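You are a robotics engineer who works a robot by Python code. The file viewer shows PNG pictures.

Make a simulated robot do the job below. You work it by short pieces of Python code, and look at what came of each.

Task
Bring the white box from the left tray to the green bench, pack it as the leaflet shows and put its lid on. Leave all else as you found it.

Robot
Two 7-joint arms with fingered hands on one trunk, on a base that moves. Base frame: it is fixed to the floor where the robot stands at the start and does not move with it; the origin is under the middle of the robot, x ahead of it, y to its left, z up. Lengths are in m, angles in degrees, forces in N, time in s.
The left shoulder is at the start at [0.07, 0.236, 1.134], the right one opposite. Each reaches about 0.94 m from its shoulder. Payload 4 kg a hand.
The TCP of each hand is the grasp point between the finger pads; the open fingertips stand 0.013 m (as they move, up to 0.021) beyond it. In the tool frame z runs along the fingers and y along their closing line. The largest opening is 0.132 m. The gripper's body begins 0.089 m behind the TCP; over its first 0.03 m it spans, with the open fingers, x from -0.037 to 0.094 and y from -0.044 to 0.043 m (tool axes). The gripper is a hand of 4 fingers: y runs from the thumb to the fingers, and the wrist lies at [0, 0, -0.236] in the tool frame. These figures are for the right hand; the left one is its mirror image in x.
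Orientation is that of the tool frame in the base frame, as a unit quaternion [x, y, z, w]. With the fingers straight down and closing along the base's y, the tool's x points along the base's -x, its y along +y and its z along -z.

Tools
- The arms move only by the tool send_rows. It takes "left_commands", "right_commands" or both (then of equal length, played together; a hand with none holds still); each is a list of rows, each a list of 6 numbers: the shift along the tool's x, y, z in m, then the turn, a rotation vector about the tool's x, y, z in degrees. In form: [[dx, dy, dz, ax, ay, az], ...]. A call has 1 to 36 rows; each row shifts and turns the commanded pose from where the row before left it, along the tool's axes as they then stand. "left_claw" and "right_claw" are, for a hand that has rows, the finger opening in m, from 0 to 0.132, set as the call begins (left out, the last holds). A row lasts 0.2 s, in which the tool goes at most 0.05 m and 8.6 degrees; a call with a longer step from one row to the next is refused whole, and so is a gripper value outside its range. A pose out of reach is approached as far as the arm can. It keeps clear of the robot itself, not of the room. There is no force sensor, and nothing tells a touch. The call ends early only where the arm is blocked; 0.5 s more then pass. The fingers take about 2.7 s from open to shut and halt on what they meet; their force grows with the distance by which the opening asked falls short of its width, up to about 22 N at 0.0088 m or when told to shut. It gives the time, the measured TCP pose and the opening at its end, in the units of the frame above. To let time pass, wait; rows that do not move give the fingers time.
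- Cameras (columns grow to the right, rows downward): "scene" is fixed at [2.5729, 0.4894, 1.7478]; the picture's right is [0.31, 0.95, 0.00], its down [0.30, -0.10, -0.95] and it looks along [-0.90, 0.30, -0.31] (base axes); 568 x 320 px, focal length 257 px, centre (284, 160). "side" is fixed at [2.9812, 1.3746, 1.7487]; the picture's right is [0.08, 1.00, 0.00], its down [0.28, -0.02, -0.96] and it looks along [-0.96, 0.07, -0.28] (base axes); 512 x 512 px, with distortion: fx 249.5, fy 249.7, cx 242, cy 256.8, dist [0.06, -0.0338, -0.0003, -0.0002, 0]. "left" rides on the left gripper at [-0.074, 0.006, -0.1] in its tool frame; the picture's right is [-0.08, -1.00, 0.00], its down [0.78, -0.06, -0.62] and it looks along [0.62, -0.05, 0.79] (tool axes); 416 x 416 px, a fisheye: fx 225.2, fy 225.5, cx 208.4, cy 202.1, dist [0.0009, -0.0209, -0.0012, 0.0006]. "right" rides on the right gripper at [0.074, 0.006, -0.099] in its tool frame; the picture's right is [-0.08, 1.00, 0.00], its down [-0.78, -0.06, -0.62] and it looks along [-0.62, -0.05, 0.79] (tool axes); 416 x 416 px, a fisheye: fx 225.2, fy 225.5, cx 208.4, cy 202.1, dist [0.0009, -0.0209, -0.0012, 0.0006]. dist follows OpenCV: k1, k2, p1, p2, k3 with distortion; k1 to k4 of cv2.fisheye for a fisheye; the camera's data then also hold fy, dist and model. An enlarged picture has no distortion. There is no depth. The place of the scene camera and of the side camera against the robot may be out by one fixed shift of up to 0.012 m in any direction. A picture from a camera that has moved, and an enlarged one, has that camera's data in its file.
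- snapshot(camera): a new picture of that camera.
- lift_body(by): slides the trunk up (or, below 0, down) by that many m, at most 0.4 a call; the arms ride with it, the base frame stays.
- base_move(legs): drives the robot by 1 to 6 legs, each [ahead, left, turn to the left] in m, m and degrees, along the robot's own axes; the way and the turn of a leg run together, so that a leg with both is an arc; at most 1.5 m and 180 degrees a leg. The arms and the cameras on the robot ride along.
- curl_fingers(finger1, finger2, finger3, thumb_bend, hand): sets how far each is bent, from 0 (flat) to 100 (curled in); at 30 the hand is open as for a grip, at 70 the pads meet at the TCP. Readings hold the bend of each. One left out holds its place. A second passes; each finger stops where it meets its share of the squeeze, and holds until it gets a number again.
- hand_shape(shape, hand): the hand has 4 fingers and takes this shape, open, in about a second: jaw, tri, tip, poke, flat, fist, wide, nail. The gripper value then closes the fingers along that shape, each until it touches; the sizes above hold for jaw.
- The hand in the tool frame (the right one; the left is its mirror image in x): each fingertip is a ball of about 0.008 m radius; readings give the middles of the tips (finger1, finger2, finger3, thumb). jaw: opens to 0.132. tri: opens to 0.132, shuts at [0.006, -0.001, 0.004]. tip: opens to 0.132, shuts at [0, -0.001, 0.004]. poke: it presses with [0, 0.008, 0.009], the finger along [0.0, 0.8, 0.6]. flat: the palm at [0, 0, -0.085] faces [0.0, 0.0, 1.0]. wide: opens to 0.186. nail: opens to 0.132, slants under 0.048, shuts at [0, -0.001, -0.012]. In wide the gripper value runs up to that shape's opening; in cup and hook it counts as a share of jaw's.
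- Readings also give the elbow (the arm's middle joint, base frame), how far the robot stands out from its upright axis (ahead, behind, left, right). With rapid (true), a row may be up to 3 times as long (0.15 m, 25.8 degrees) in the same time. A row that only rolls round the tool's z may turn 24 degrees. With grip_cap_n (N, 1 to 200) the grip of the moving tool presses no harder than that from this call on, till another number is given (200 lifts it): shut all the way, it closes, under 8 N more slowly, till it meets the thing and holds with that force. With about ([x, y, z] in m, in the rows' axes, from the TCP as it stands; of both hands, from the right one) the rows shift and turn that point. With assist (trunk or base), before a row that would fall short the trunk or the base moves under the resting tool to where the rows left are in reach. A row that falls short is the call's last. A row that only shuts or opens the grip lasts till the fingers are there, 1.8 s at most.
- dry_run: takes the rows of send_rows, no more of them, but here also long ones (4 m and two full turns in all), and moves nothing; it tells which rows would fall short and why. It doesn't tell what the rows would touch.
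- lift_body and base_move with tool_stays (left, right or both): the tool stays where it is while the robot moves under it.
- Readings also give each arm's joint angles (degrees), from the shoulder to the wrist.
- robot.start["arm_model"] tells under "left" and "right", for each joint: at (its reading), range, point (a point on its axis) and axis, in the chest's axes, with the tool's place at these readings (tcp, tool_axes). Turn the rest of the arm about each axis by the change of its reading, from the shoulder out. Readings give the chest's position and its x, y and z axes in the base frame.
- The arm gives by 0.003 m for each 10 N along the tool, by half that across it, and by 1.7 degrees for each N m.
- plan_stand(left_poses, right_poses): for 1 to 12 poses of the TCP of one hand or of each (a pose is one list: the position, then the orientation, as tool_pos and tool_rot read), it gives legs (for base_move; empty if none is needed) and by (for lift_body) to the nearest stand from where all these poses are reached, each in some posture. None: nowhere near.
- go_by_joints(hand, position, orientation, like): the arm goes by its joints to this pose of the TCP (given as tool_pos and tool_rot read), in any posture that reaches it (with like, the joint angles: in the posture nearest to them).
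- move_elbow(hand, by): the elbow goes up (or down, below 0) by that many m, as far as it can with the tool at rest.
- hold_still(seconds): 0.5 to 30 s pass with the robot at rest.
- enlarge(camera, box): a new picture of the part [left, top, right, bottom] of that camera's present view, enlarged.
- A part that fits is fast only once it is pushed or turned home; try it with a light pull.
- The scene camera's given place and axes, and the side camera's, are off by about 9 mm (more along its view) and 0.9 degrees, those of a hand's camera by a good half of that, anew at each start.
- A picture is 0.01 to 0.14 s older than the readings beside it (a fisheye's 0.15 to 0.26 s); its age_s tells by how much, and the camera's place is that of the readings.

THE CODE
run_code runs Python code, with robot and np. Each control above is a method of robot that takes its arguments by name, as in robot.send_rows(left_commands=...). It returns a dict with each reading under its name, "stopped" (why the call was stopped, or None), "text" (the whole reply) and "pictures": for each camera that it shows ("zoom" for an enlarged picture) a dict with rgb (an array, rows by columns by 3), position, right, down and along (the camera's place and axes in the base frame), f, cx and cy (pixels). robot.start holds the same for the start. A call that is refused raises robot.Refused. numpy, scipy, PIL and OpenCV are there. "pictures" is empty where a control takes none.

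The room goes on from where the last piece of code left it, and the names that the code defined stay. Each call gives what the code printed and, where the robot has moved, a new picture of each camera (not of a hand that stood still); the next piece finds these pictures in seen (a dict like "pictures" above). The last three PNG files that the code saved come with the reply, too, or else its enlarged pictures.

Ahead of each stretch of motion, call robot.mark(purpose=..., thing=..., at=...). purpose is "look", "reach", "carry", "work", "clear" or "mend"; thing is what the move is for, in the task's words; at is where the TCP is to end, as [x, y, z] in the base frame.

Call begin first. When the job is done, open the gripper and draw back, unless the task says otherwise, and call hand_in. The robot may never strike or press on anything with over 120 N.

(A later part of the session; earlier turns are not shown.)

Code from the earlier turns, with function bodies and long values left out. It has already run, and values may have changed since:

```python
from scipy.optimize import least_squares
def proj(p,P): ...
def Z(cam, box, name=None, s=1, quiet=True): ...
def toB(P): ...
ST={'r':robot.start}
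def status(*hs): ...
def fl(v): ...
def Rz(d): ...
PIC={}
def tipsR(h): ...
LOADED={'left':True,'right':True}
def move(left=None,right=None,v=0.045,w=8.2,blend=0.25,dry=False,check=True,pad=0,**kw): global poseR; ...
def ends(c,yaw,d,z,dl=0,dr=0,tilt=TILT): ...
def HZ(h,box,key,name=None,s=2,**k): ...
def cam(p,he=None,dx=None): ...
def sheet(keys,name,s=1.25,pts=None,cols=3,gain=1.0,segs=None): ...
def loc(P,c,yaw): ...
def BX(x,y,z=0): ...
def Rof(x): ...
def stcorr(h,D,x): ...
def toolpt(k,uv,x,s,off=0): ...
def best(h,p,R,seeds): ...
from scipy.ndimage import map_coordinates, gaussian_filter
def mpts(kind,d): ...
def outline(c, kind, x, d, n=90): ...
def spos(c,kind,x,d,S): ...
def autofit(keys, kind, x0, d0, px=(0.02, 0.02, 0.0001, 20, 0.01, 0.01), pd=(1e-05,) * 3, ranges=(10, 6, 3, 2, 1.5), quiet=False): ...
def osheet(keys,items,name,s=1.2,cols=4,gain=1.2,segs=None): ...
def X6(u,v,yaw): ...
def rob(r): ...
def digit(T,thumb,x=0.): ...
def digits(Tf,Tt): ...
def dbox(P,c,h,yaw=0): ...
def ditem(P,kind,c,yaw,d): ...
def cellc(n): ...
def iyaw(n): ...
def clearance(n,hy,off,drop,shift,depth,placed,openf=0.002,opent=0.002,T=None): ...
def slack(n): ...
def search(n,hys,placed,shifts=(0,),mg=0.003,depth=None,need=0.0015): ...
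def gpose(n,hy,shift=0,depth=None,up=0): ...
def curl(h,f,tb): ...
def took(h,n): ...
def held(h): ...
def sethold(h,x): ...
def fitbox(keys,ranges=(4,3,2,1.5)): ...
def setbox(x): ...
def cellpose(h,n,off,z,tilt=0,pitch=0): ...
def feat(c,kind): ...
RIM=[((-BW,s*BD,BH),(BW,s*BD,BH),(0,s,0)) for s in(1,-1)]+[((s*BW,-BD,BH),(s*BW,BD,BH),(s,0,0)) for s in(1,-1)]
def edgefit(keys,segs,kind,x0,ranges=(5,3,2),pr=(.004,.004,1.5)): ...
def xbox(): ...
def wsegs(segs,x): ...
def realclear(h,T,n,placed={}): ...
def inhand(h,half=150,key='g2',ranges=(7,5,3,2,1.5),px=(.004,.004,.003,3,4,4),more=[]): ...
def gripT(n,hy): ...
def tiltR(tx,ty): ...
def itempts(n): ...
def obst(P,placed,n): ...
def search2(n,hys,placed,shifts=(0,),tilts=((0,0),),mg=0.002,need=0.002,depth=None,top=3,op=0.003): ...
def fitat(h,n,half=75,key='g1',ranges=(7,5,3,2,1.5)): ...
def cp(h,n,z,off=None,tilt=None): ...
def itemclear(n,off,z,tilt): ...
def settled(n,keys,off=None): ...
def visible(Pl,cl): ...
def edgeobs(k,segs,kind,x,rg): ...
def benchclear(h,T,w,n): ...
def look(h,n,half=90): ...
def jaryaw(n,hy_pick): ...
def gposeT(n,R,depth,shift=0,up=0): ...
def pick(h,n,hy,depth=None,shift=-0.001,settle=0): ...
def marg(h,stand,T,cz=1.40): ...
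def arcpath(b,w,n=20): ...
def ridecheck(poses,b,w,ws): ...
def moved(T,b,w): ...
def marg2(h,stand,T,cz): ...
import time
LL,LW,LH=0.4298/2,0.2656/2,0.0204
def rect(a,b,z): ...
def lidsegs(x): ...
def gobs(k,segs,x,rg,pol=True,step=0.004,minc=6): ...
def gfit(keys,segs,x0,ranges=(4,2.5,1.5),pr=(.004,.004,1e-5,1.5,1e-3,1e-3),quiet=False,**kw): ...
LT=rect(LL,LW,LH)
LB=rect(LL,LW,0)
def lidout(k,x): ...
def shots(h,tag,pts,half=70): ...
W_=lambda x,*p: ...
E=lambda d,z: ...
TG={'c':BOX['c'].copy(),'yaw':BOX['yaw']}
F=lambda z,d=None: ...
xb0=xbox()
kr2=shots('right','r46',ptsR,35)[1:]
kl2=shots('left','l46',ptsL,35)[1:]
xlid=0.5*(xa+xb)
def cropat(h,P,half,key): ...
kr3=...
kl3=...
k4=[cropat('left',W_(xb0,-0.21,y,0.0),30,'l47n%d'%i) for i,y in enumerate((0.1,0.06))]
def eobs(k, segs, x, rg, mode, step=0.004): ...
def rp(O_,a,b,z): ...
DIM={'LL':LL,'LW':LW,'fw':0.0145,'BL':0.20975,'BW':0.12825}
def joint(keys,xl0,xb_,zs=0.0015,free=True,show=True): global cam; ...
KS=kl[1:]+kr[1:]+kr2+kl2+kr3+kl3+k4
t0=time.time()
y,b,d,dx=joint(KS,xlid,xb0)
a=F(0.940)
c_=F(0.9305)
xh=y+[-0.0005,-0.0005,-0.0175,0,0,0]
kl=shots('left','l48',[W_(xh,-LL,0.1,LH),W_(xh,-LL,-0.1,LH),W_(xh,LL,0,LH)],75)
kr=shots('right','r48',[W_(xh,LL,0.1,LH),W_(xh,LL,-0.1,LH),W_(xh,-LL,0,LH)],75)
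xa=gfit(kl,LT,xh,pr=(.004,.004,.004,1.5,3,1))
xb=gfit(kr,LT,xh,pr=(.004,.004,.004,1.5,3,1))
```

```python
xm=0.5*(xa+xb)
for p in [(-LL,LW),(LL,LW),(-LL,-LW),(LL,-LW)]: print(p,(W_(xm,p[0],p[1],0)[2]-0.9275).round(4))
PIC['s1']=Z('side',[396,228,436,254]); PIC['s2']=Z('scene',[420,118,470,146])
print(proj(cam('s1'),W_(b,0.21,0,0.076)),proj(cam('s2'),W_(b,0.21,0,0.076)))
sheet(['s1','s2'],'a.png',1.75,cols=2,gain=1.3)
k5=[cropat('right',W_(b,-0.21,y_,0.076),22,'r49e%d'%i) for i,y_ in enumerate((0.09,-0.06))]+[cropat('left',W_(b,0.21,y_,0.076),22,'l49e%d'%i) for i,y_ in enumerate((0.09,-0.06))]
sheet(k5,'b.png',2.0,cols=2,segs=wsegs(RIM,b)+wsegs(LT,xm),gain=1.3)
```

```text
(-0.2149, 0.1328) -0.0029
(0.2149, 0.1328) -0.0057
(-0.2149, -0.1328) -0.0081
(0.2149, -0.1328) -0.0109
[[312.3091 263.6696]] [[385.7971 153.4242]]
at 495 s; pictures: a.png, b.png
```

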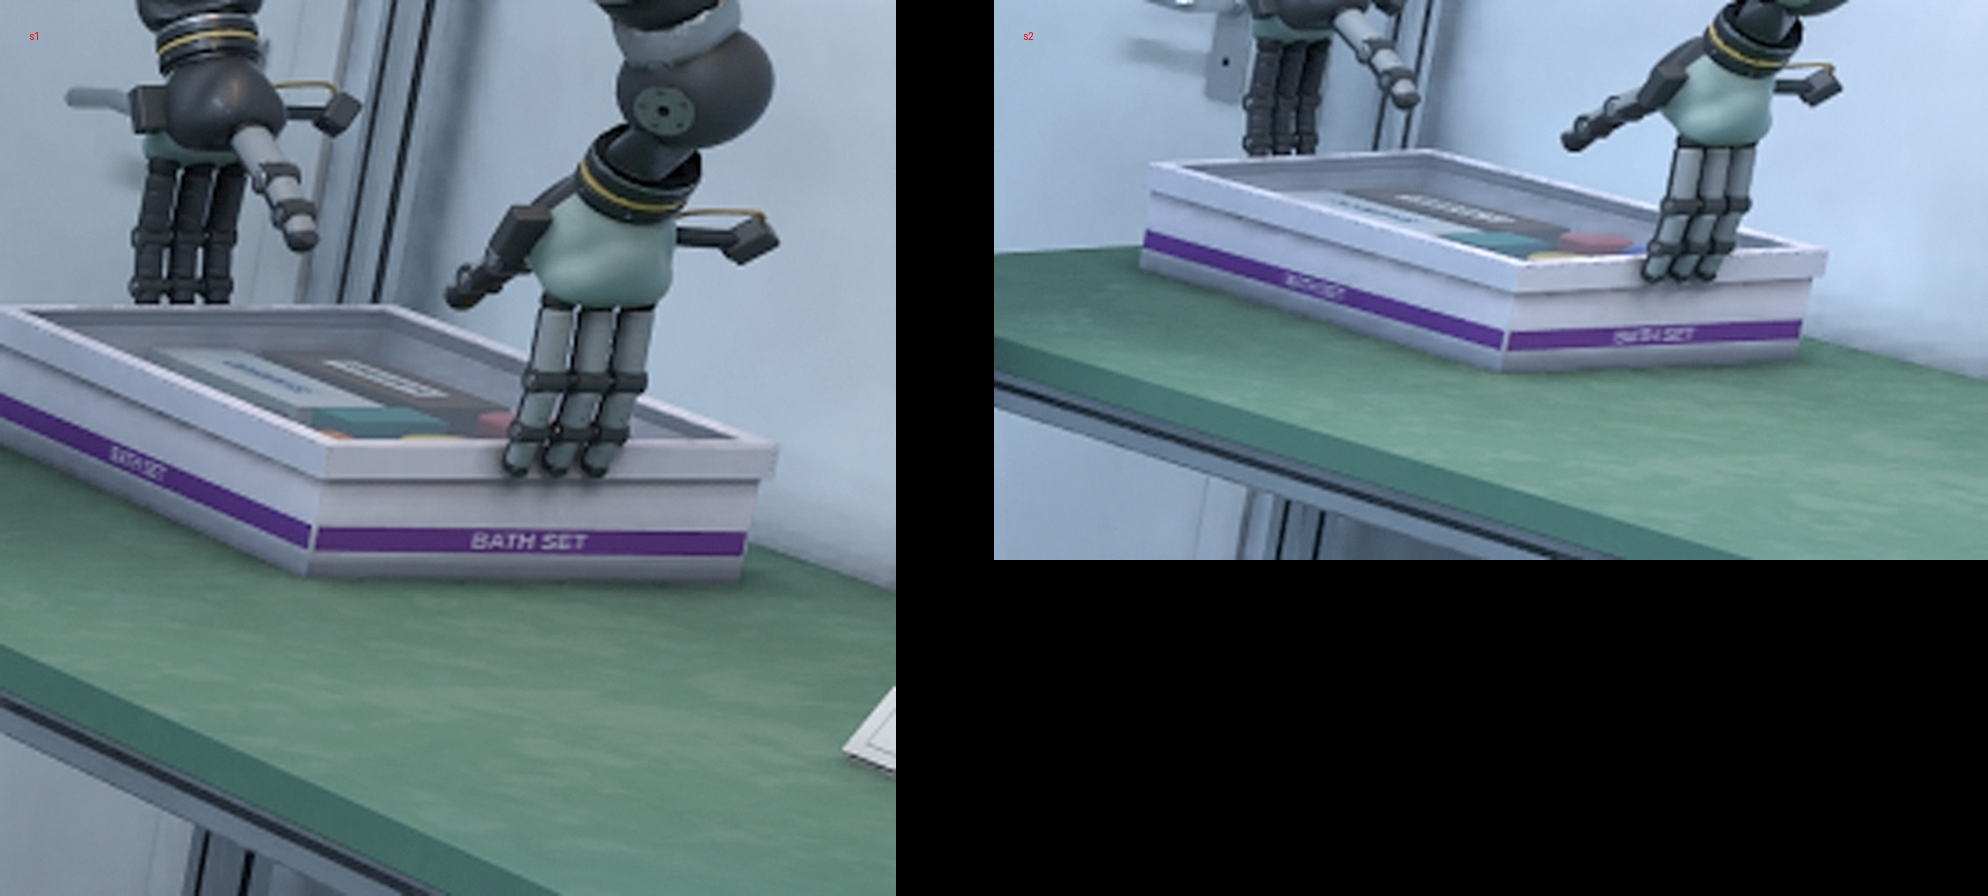

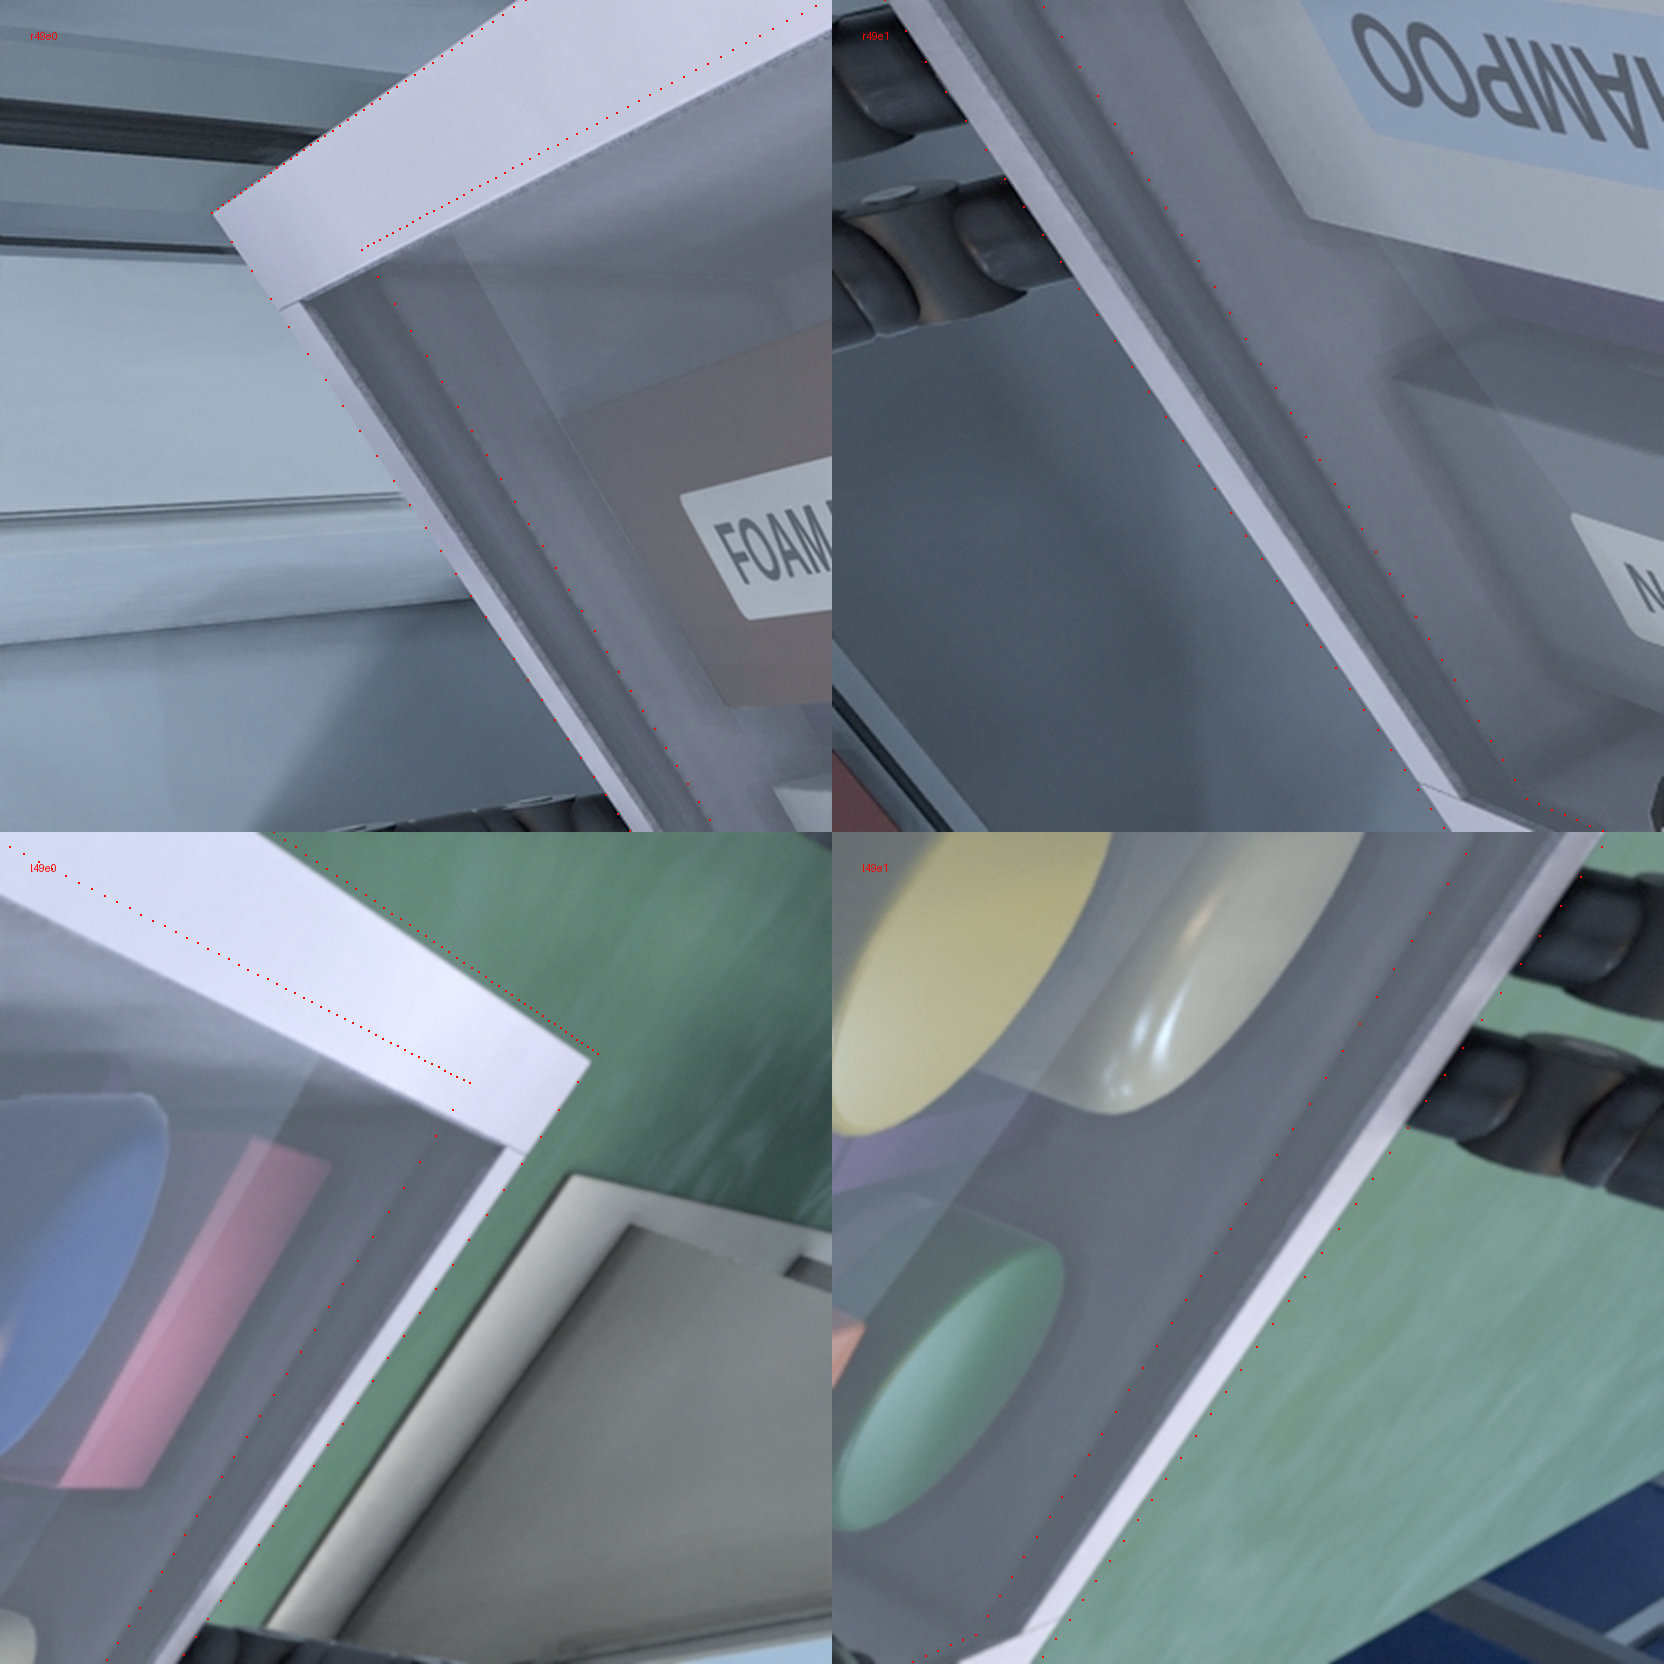

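```python
move(left=[F(0.9175)[0]],right=[F(0.9190)[1]],v=0.003)
for h in ('left','right'): print(h,loc(tipsR(h),TG['c'],TG['yaw']).round(4).tolist(),ST['r'][h+'_bend'])
xh=np.r_[xm[:2],0.9098,xm[3],0,0]
kl=shots('left','l50',[W_(xh,-LL,0.1,LH),W_(xh,-LL,-0.1,LH),W_(xh,LL,0,LH)],75)
kr=shots('right','r50',[W_(xh,LL,0.1,LH),W_(xh,LL,-0.1,LH),W_(xh,-LL,0,LH)],75)
xa=gfit(kl,LT,xh,pr=(.004,.004,.004,1.5,1,3)); xb=gfit(kr,LT,xh,pr=(.004,.004,.004,1.5,1,3))
xm=0.5*(xa+xb)
for p in [(-LL,LW),(LL,LW),(-LL,-LW),(LL,-LW)]: print(p,(W_(xm,p[0],p[1],LH)[2]-0.9275).round(4))
PIC['s1']=Z('side',[392,228,434,256]); PIC['s2']=Z('scene',[422,120,468,146])
sheet(['s1','s2'],'a.png',1.75,cols=2,gain=1.3)
sheet(kl+kr,'b.png',1.15,cols=4,segs=wsegs(LT,xh))
```

```text
left 6 rows, off [-3.9  1.6  0.6] mm 0.92 deg w 0.132
right 6 rows, off [ 6.   2.3 -0.1] mm 0.9 deg w 0.1317
left [[-0.2214, 0.0247, 0.0675], [-0.221, 0.0013, 0.067], [-0.2216, -0.022, 0.0671], [-0.0943, 0.0017, 0.1447]] [30.0, 30.0, 30.0, 28.0]
right [[0.2229, 0.0252, 0.0686], [0.2238, 0.0026, 0.0677], [0.2232, -0.0205, 0.0675], [0.0952, 0.0022, 0.147]] [30.0, 30.0, 30.0, 28.0]
fit [-0.9674  4.1729  0.91   -4.0923  0.0987 -0.1363] n [196, 11, 47, 123] med 0.22 by edge [{0: -0.4, 1: 0.0, 3: -0.2}, {0: 0.1, 3: 0.1}, {1: 0.0, 3: 0.3}, {0: 0.1, 1: -1.0, 2: -0.0}]
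fit [-0.9655  4.1746  0.9086 -3.9122 -0.1756 -0.1738] n [198, 23, 46, 108] med 0.15 by edge [{0: 0.4, 1: 0.0, 2: 0.2}, {0: -0.1, 2: -0.2}, {1: -0.0, 2: -0.2}, {0: -0.1, 1: 0.1, 3: -0.1}]
(-0.2149, 0.1328) 0.0017
(0.2149, 0.1328) 0.002
(-0.2149, -0.1328) 0.0024
(0.2149, -0.1328) 0.0027
at 496 s; pictures: scene, right, left, side, a.png, b.png
```

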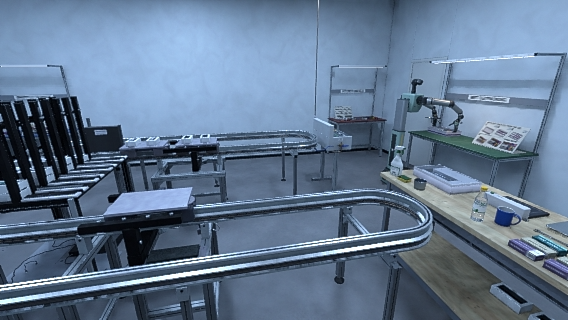

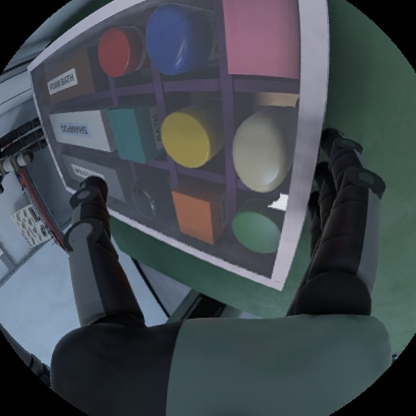

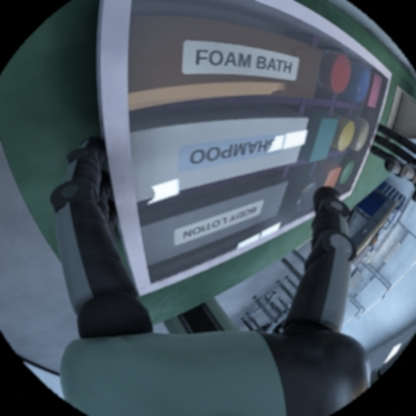

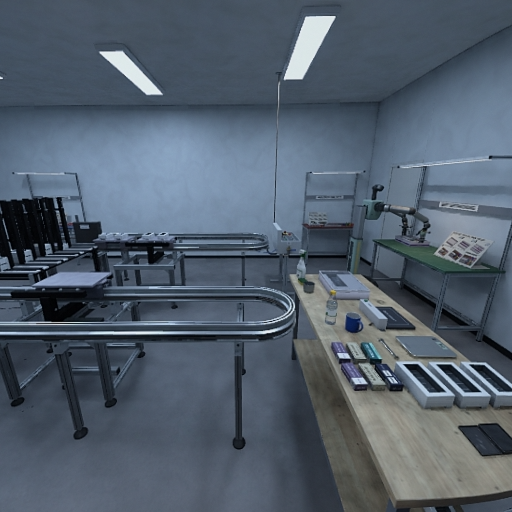

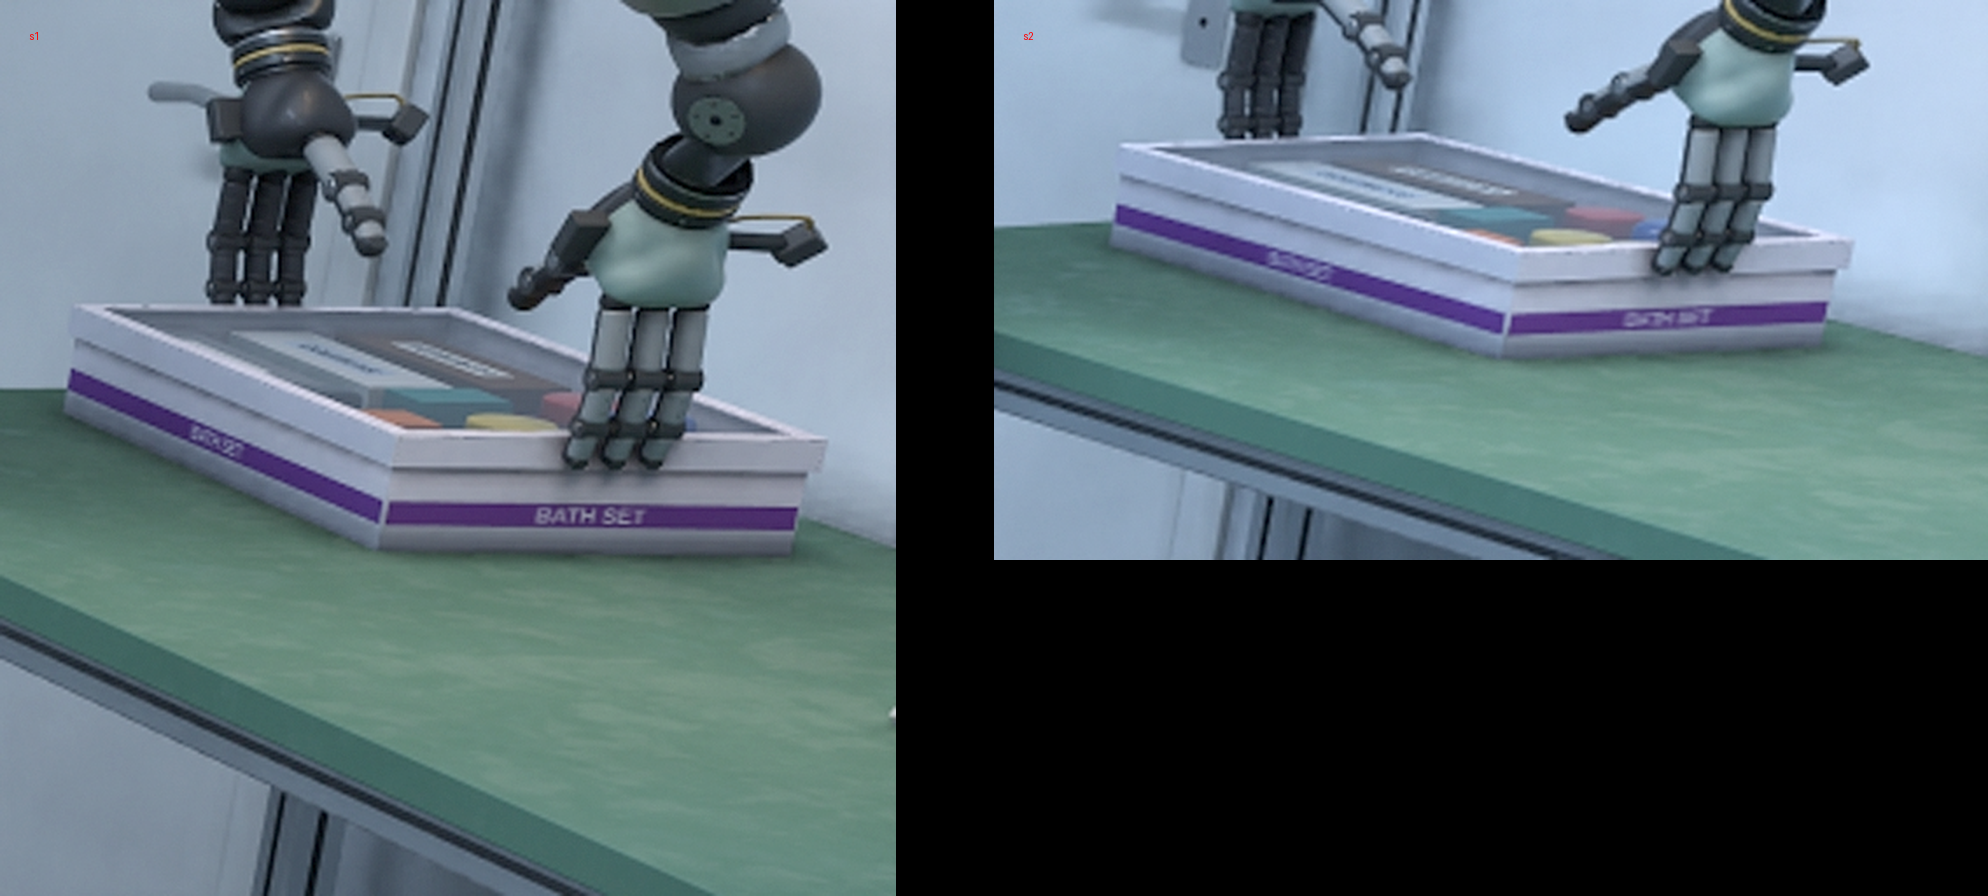

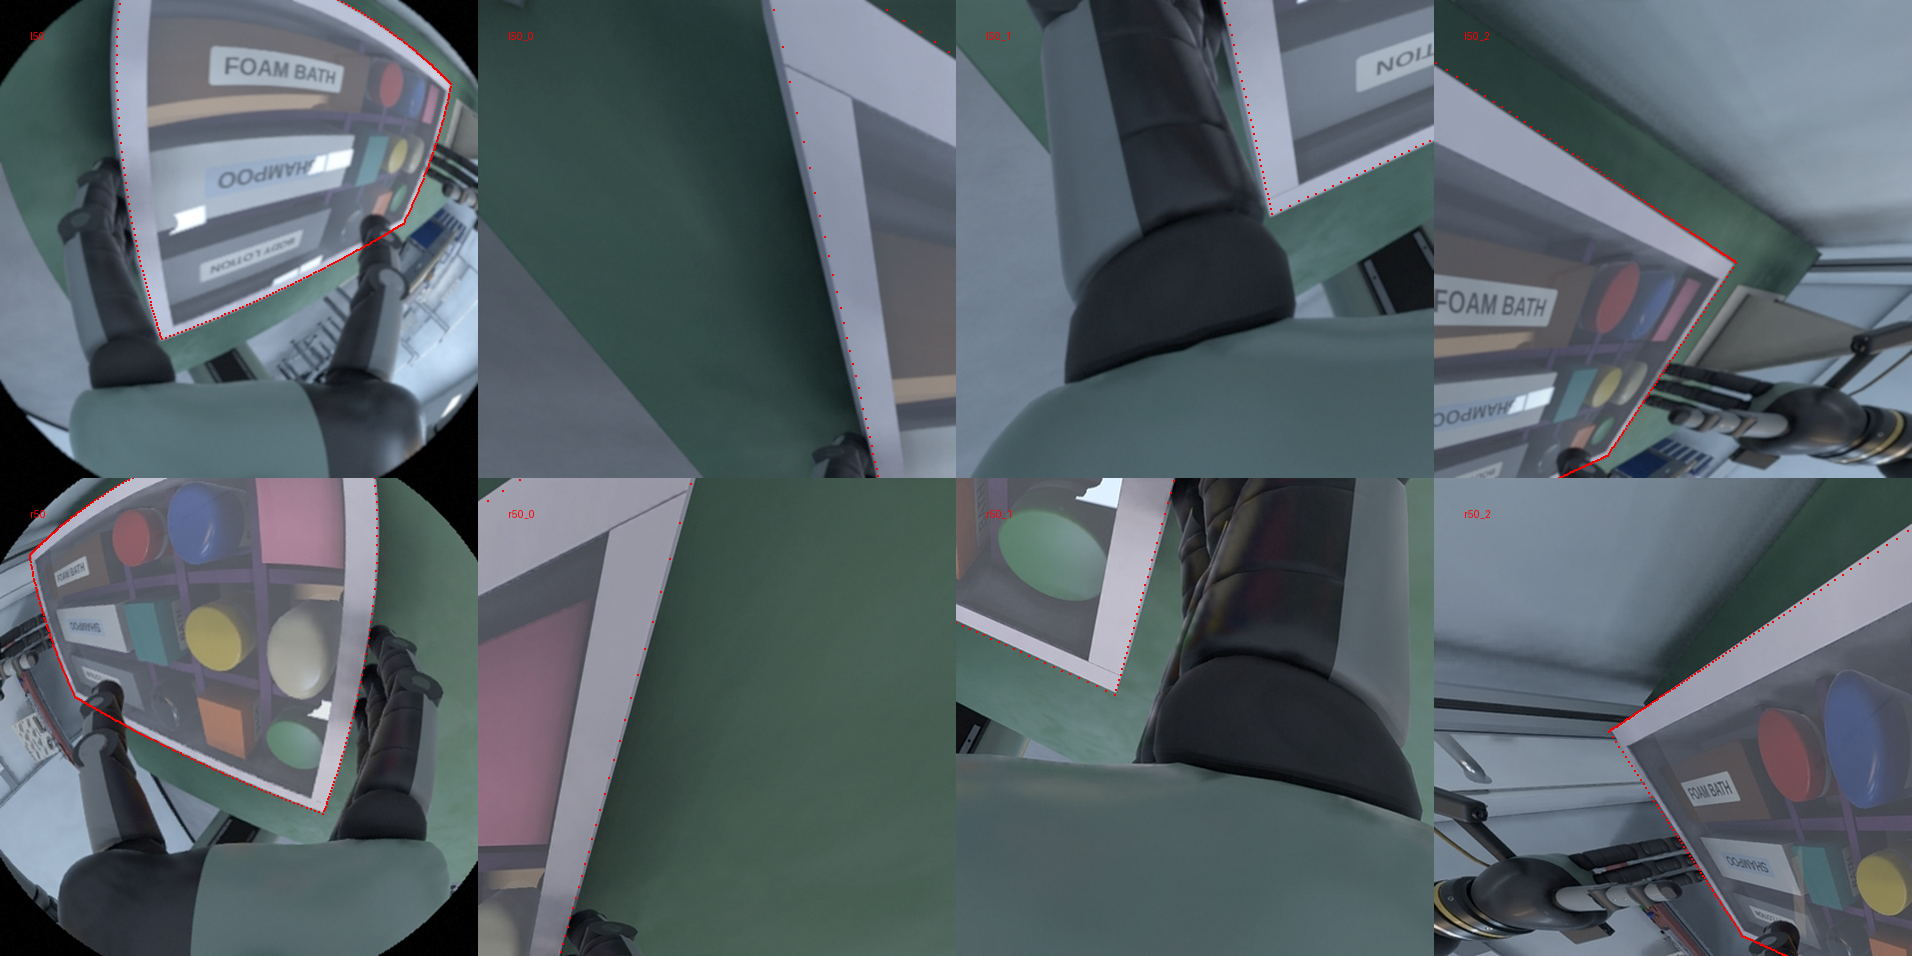

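```python
TG['c']=np.array([-0.9665,4.1735]); TG['yaw']=-3.95
P1=F(0.9195,0.2295); P2=F(0.947,0.228); P3=F(0.947,0.2078); P4=F(0.9345,0.2075)
robot.mark(purpose='work',thing='lid',at=fl(toB(P4[1][0])))
move(left=[P1[0],P2[0],P3[0],P4[0]],right=[P1[1],P2[1],P3[1],P4[1]],v=[0.006,0.014,0.012,0.005],blend=0.25,pad=1)
for h in ('left','right'): print(h,loc(tipsR(h),TG['c'],TG['yaw']).round(4).tolist(),ST['r'][h+'_bend'])
xh=np.r_[xm[:2],0.9093,xm[3],0,0]
kl=shots('left','l51',[W_(xh,-LL,0.1,LH),W_(xh,-LL,-0.1,LH),W_(xh,LL,0,LH)],75)
kr=shots('right','r51',[W_(xh,LL,0.1,LH),W_(xh,LL,-0.1,LH),W_(xh,-LL,0,LH)],75)
xa=gfit(kl,LT,xh,pr=(.004,.004,.004,1.5,1,3)); xb=gfit(kr,LT,xh,pr=(.004,.004,.004,1.5,1,3))
PIC['s1']=Z('side',[392,228,434,256]); PIC['s2']=Z('scene',[422,120,468,146])
sheet(['s1','s2'],'a.png',1.75,cols=2,gain=1.3)
```

```text
left 11 rows, off [0.3 0.8 2. ] mm 0.4 deg w 0.1321
right 11 rows, off [0.6 0.4 4. ] mm 0.38 deg w 0.132
left [[-0.2072, 0.0242, 0.0853], [-0.2068, 0.0008, 0.0848], [-0.2074, -0.0225, 0.0849], [-0.0809, 0.0007, 0.1659]] [30.0, 30.0, 30.0, 28.0]
right [[0.208, 0.0238, 0.0873], [0.2074, 0.0006, 0.0871], [0.2075, -0.0224, 0.0879], [0.0807, -0.0004, 0.1672]] [30.0, 30.0, 30.0, 28.0]
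fit [-0.9655  4.1735  0.9081 -4.0857  0.3018  0.0755] n [177, 16, 17, 118] med 0.16 by edge [{0: -0.4, 1: 0.0, 3: 0.0}, {0: 0.1, 3: 0.0}, {1: 0.0}, {0: 0.1, 1: -0.9, 2: -0.1}]
fit [-0.9656  4.1747  0.9092 -3.9472 -0.1818 -0.3551] n [177, 29, 31, 101] med 0.07 by edge [{0: 0.0, 1: 0.0, 2: 0.0}, {0: 0.0, 2: -0.0}, {1: 0.0, 2: 0.1}, {0: -0.1, 1: -0.4, 3: 0.1}]
at 499 s; pictures: scene, right, left, side, a.png
```

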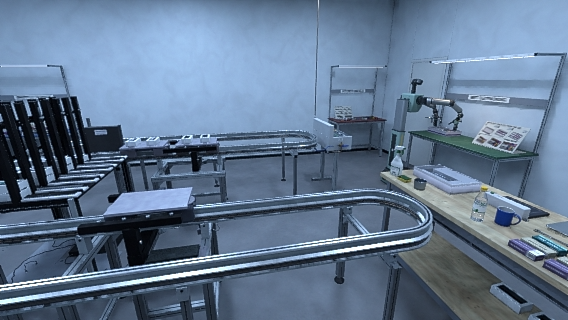

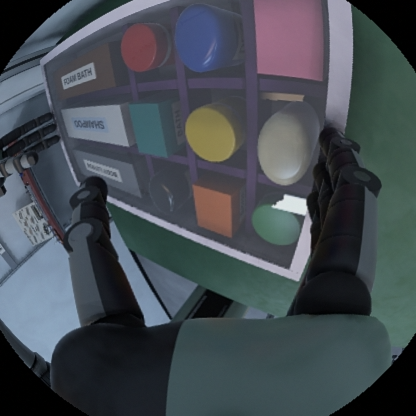

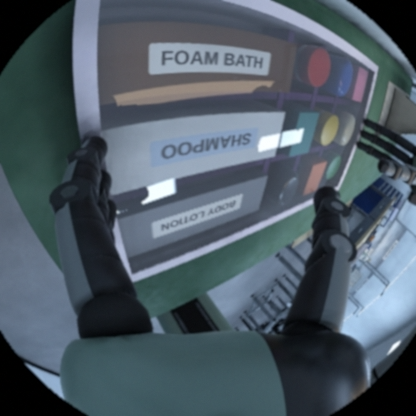

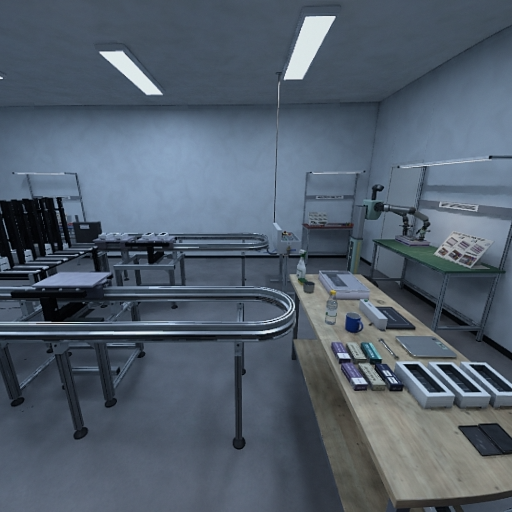

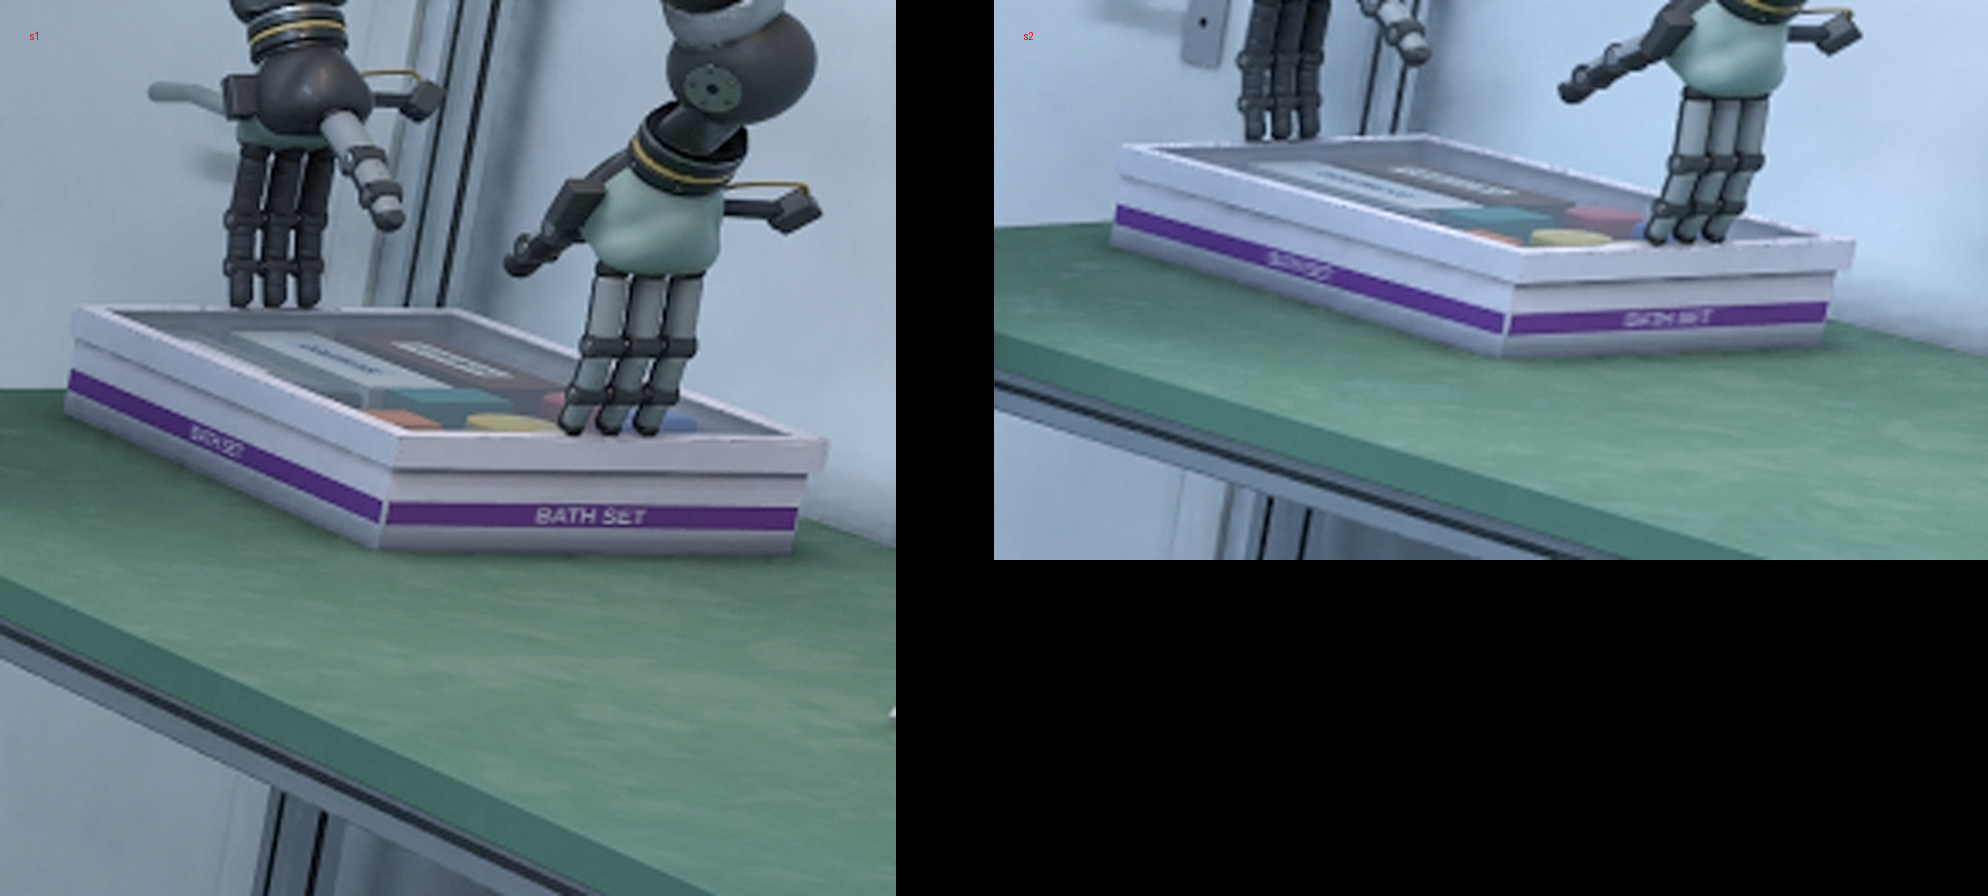

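```python
U1=F(0.975,0.21); U2=ends(TG['c']+[-0.03,-0.20],TG['yaw'],0.24,1.06)
robot.mark(purpose='clear',thing='lid',at=fl(toB(U2[1][0])))
move(left=[U1[0],U2[0]],right=[U1[1],U2[1]],v=[0.018,0.04],blend=0.4)
LOADED['left']=LOADED['right']=False
print(status())
PIC['s1']=Z('side',[392,228,434,256]); PIC['s2']=Z('scene',[405,100,545,180])
sheet(['s1','s2'],'a.png',1.75,cols=2,gain=1.3)
HZ('left',None,'l52'); HZ('right',None,'r52')
k=[cropat('left',BX(-0.05,-0.05,0.07),110,'l52a'),cropat('right',BX(0.1,-0.05,0.07),110,'r52a')]
sheet(k,'b.png',2.2,cols=2)
PIC['s3']=Z('scene',[284,120,568,320]); PIC['s4']=Z('side',[0,150,512,512])
sheet(['s3','s4'],'c.png',1.7,cols=2)
```

```text
left 9 rows, off [-1.3 -2.1  2. ] mm 0.34 deg w 0.1321
right 9 rows, off [-0.5 -2.3 -1.2] mm 0.14 deg w 0.1318
t 501.6 base(room) [-1.0396  3.511 ] 88.05 chest z 1.4052
left [-1.1773  3.9838  1.1055] y [-0.8469  0.0629 -0.5281] z [ 0.5271 -0.033  -0.8492] w 0.1321 bend [30.0, 30.0, 30.0, 28.0] 
    q [98.7, 59.4, -106.6, 116.6, -52.8, 17.5, -121.3] elb [-1.5513  3.7985  1.4255]
right [-0.8175  3.9588  1.1023] y [ 0.8461 -0.0582 -0.5298] z [-0.5284  0.0389 -0.8481] w 0.1318 bend [30.0, 30.0, 30.0, 28.0] 
    q [105.1, 68.3, -114.5, 118.5, -52.1, 19.3, -124.6] elb [-0.4865  3.7149  1.4315]
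None
at 502 s; pictures: scene, right, left, side, a.png, b.png, c.png
```

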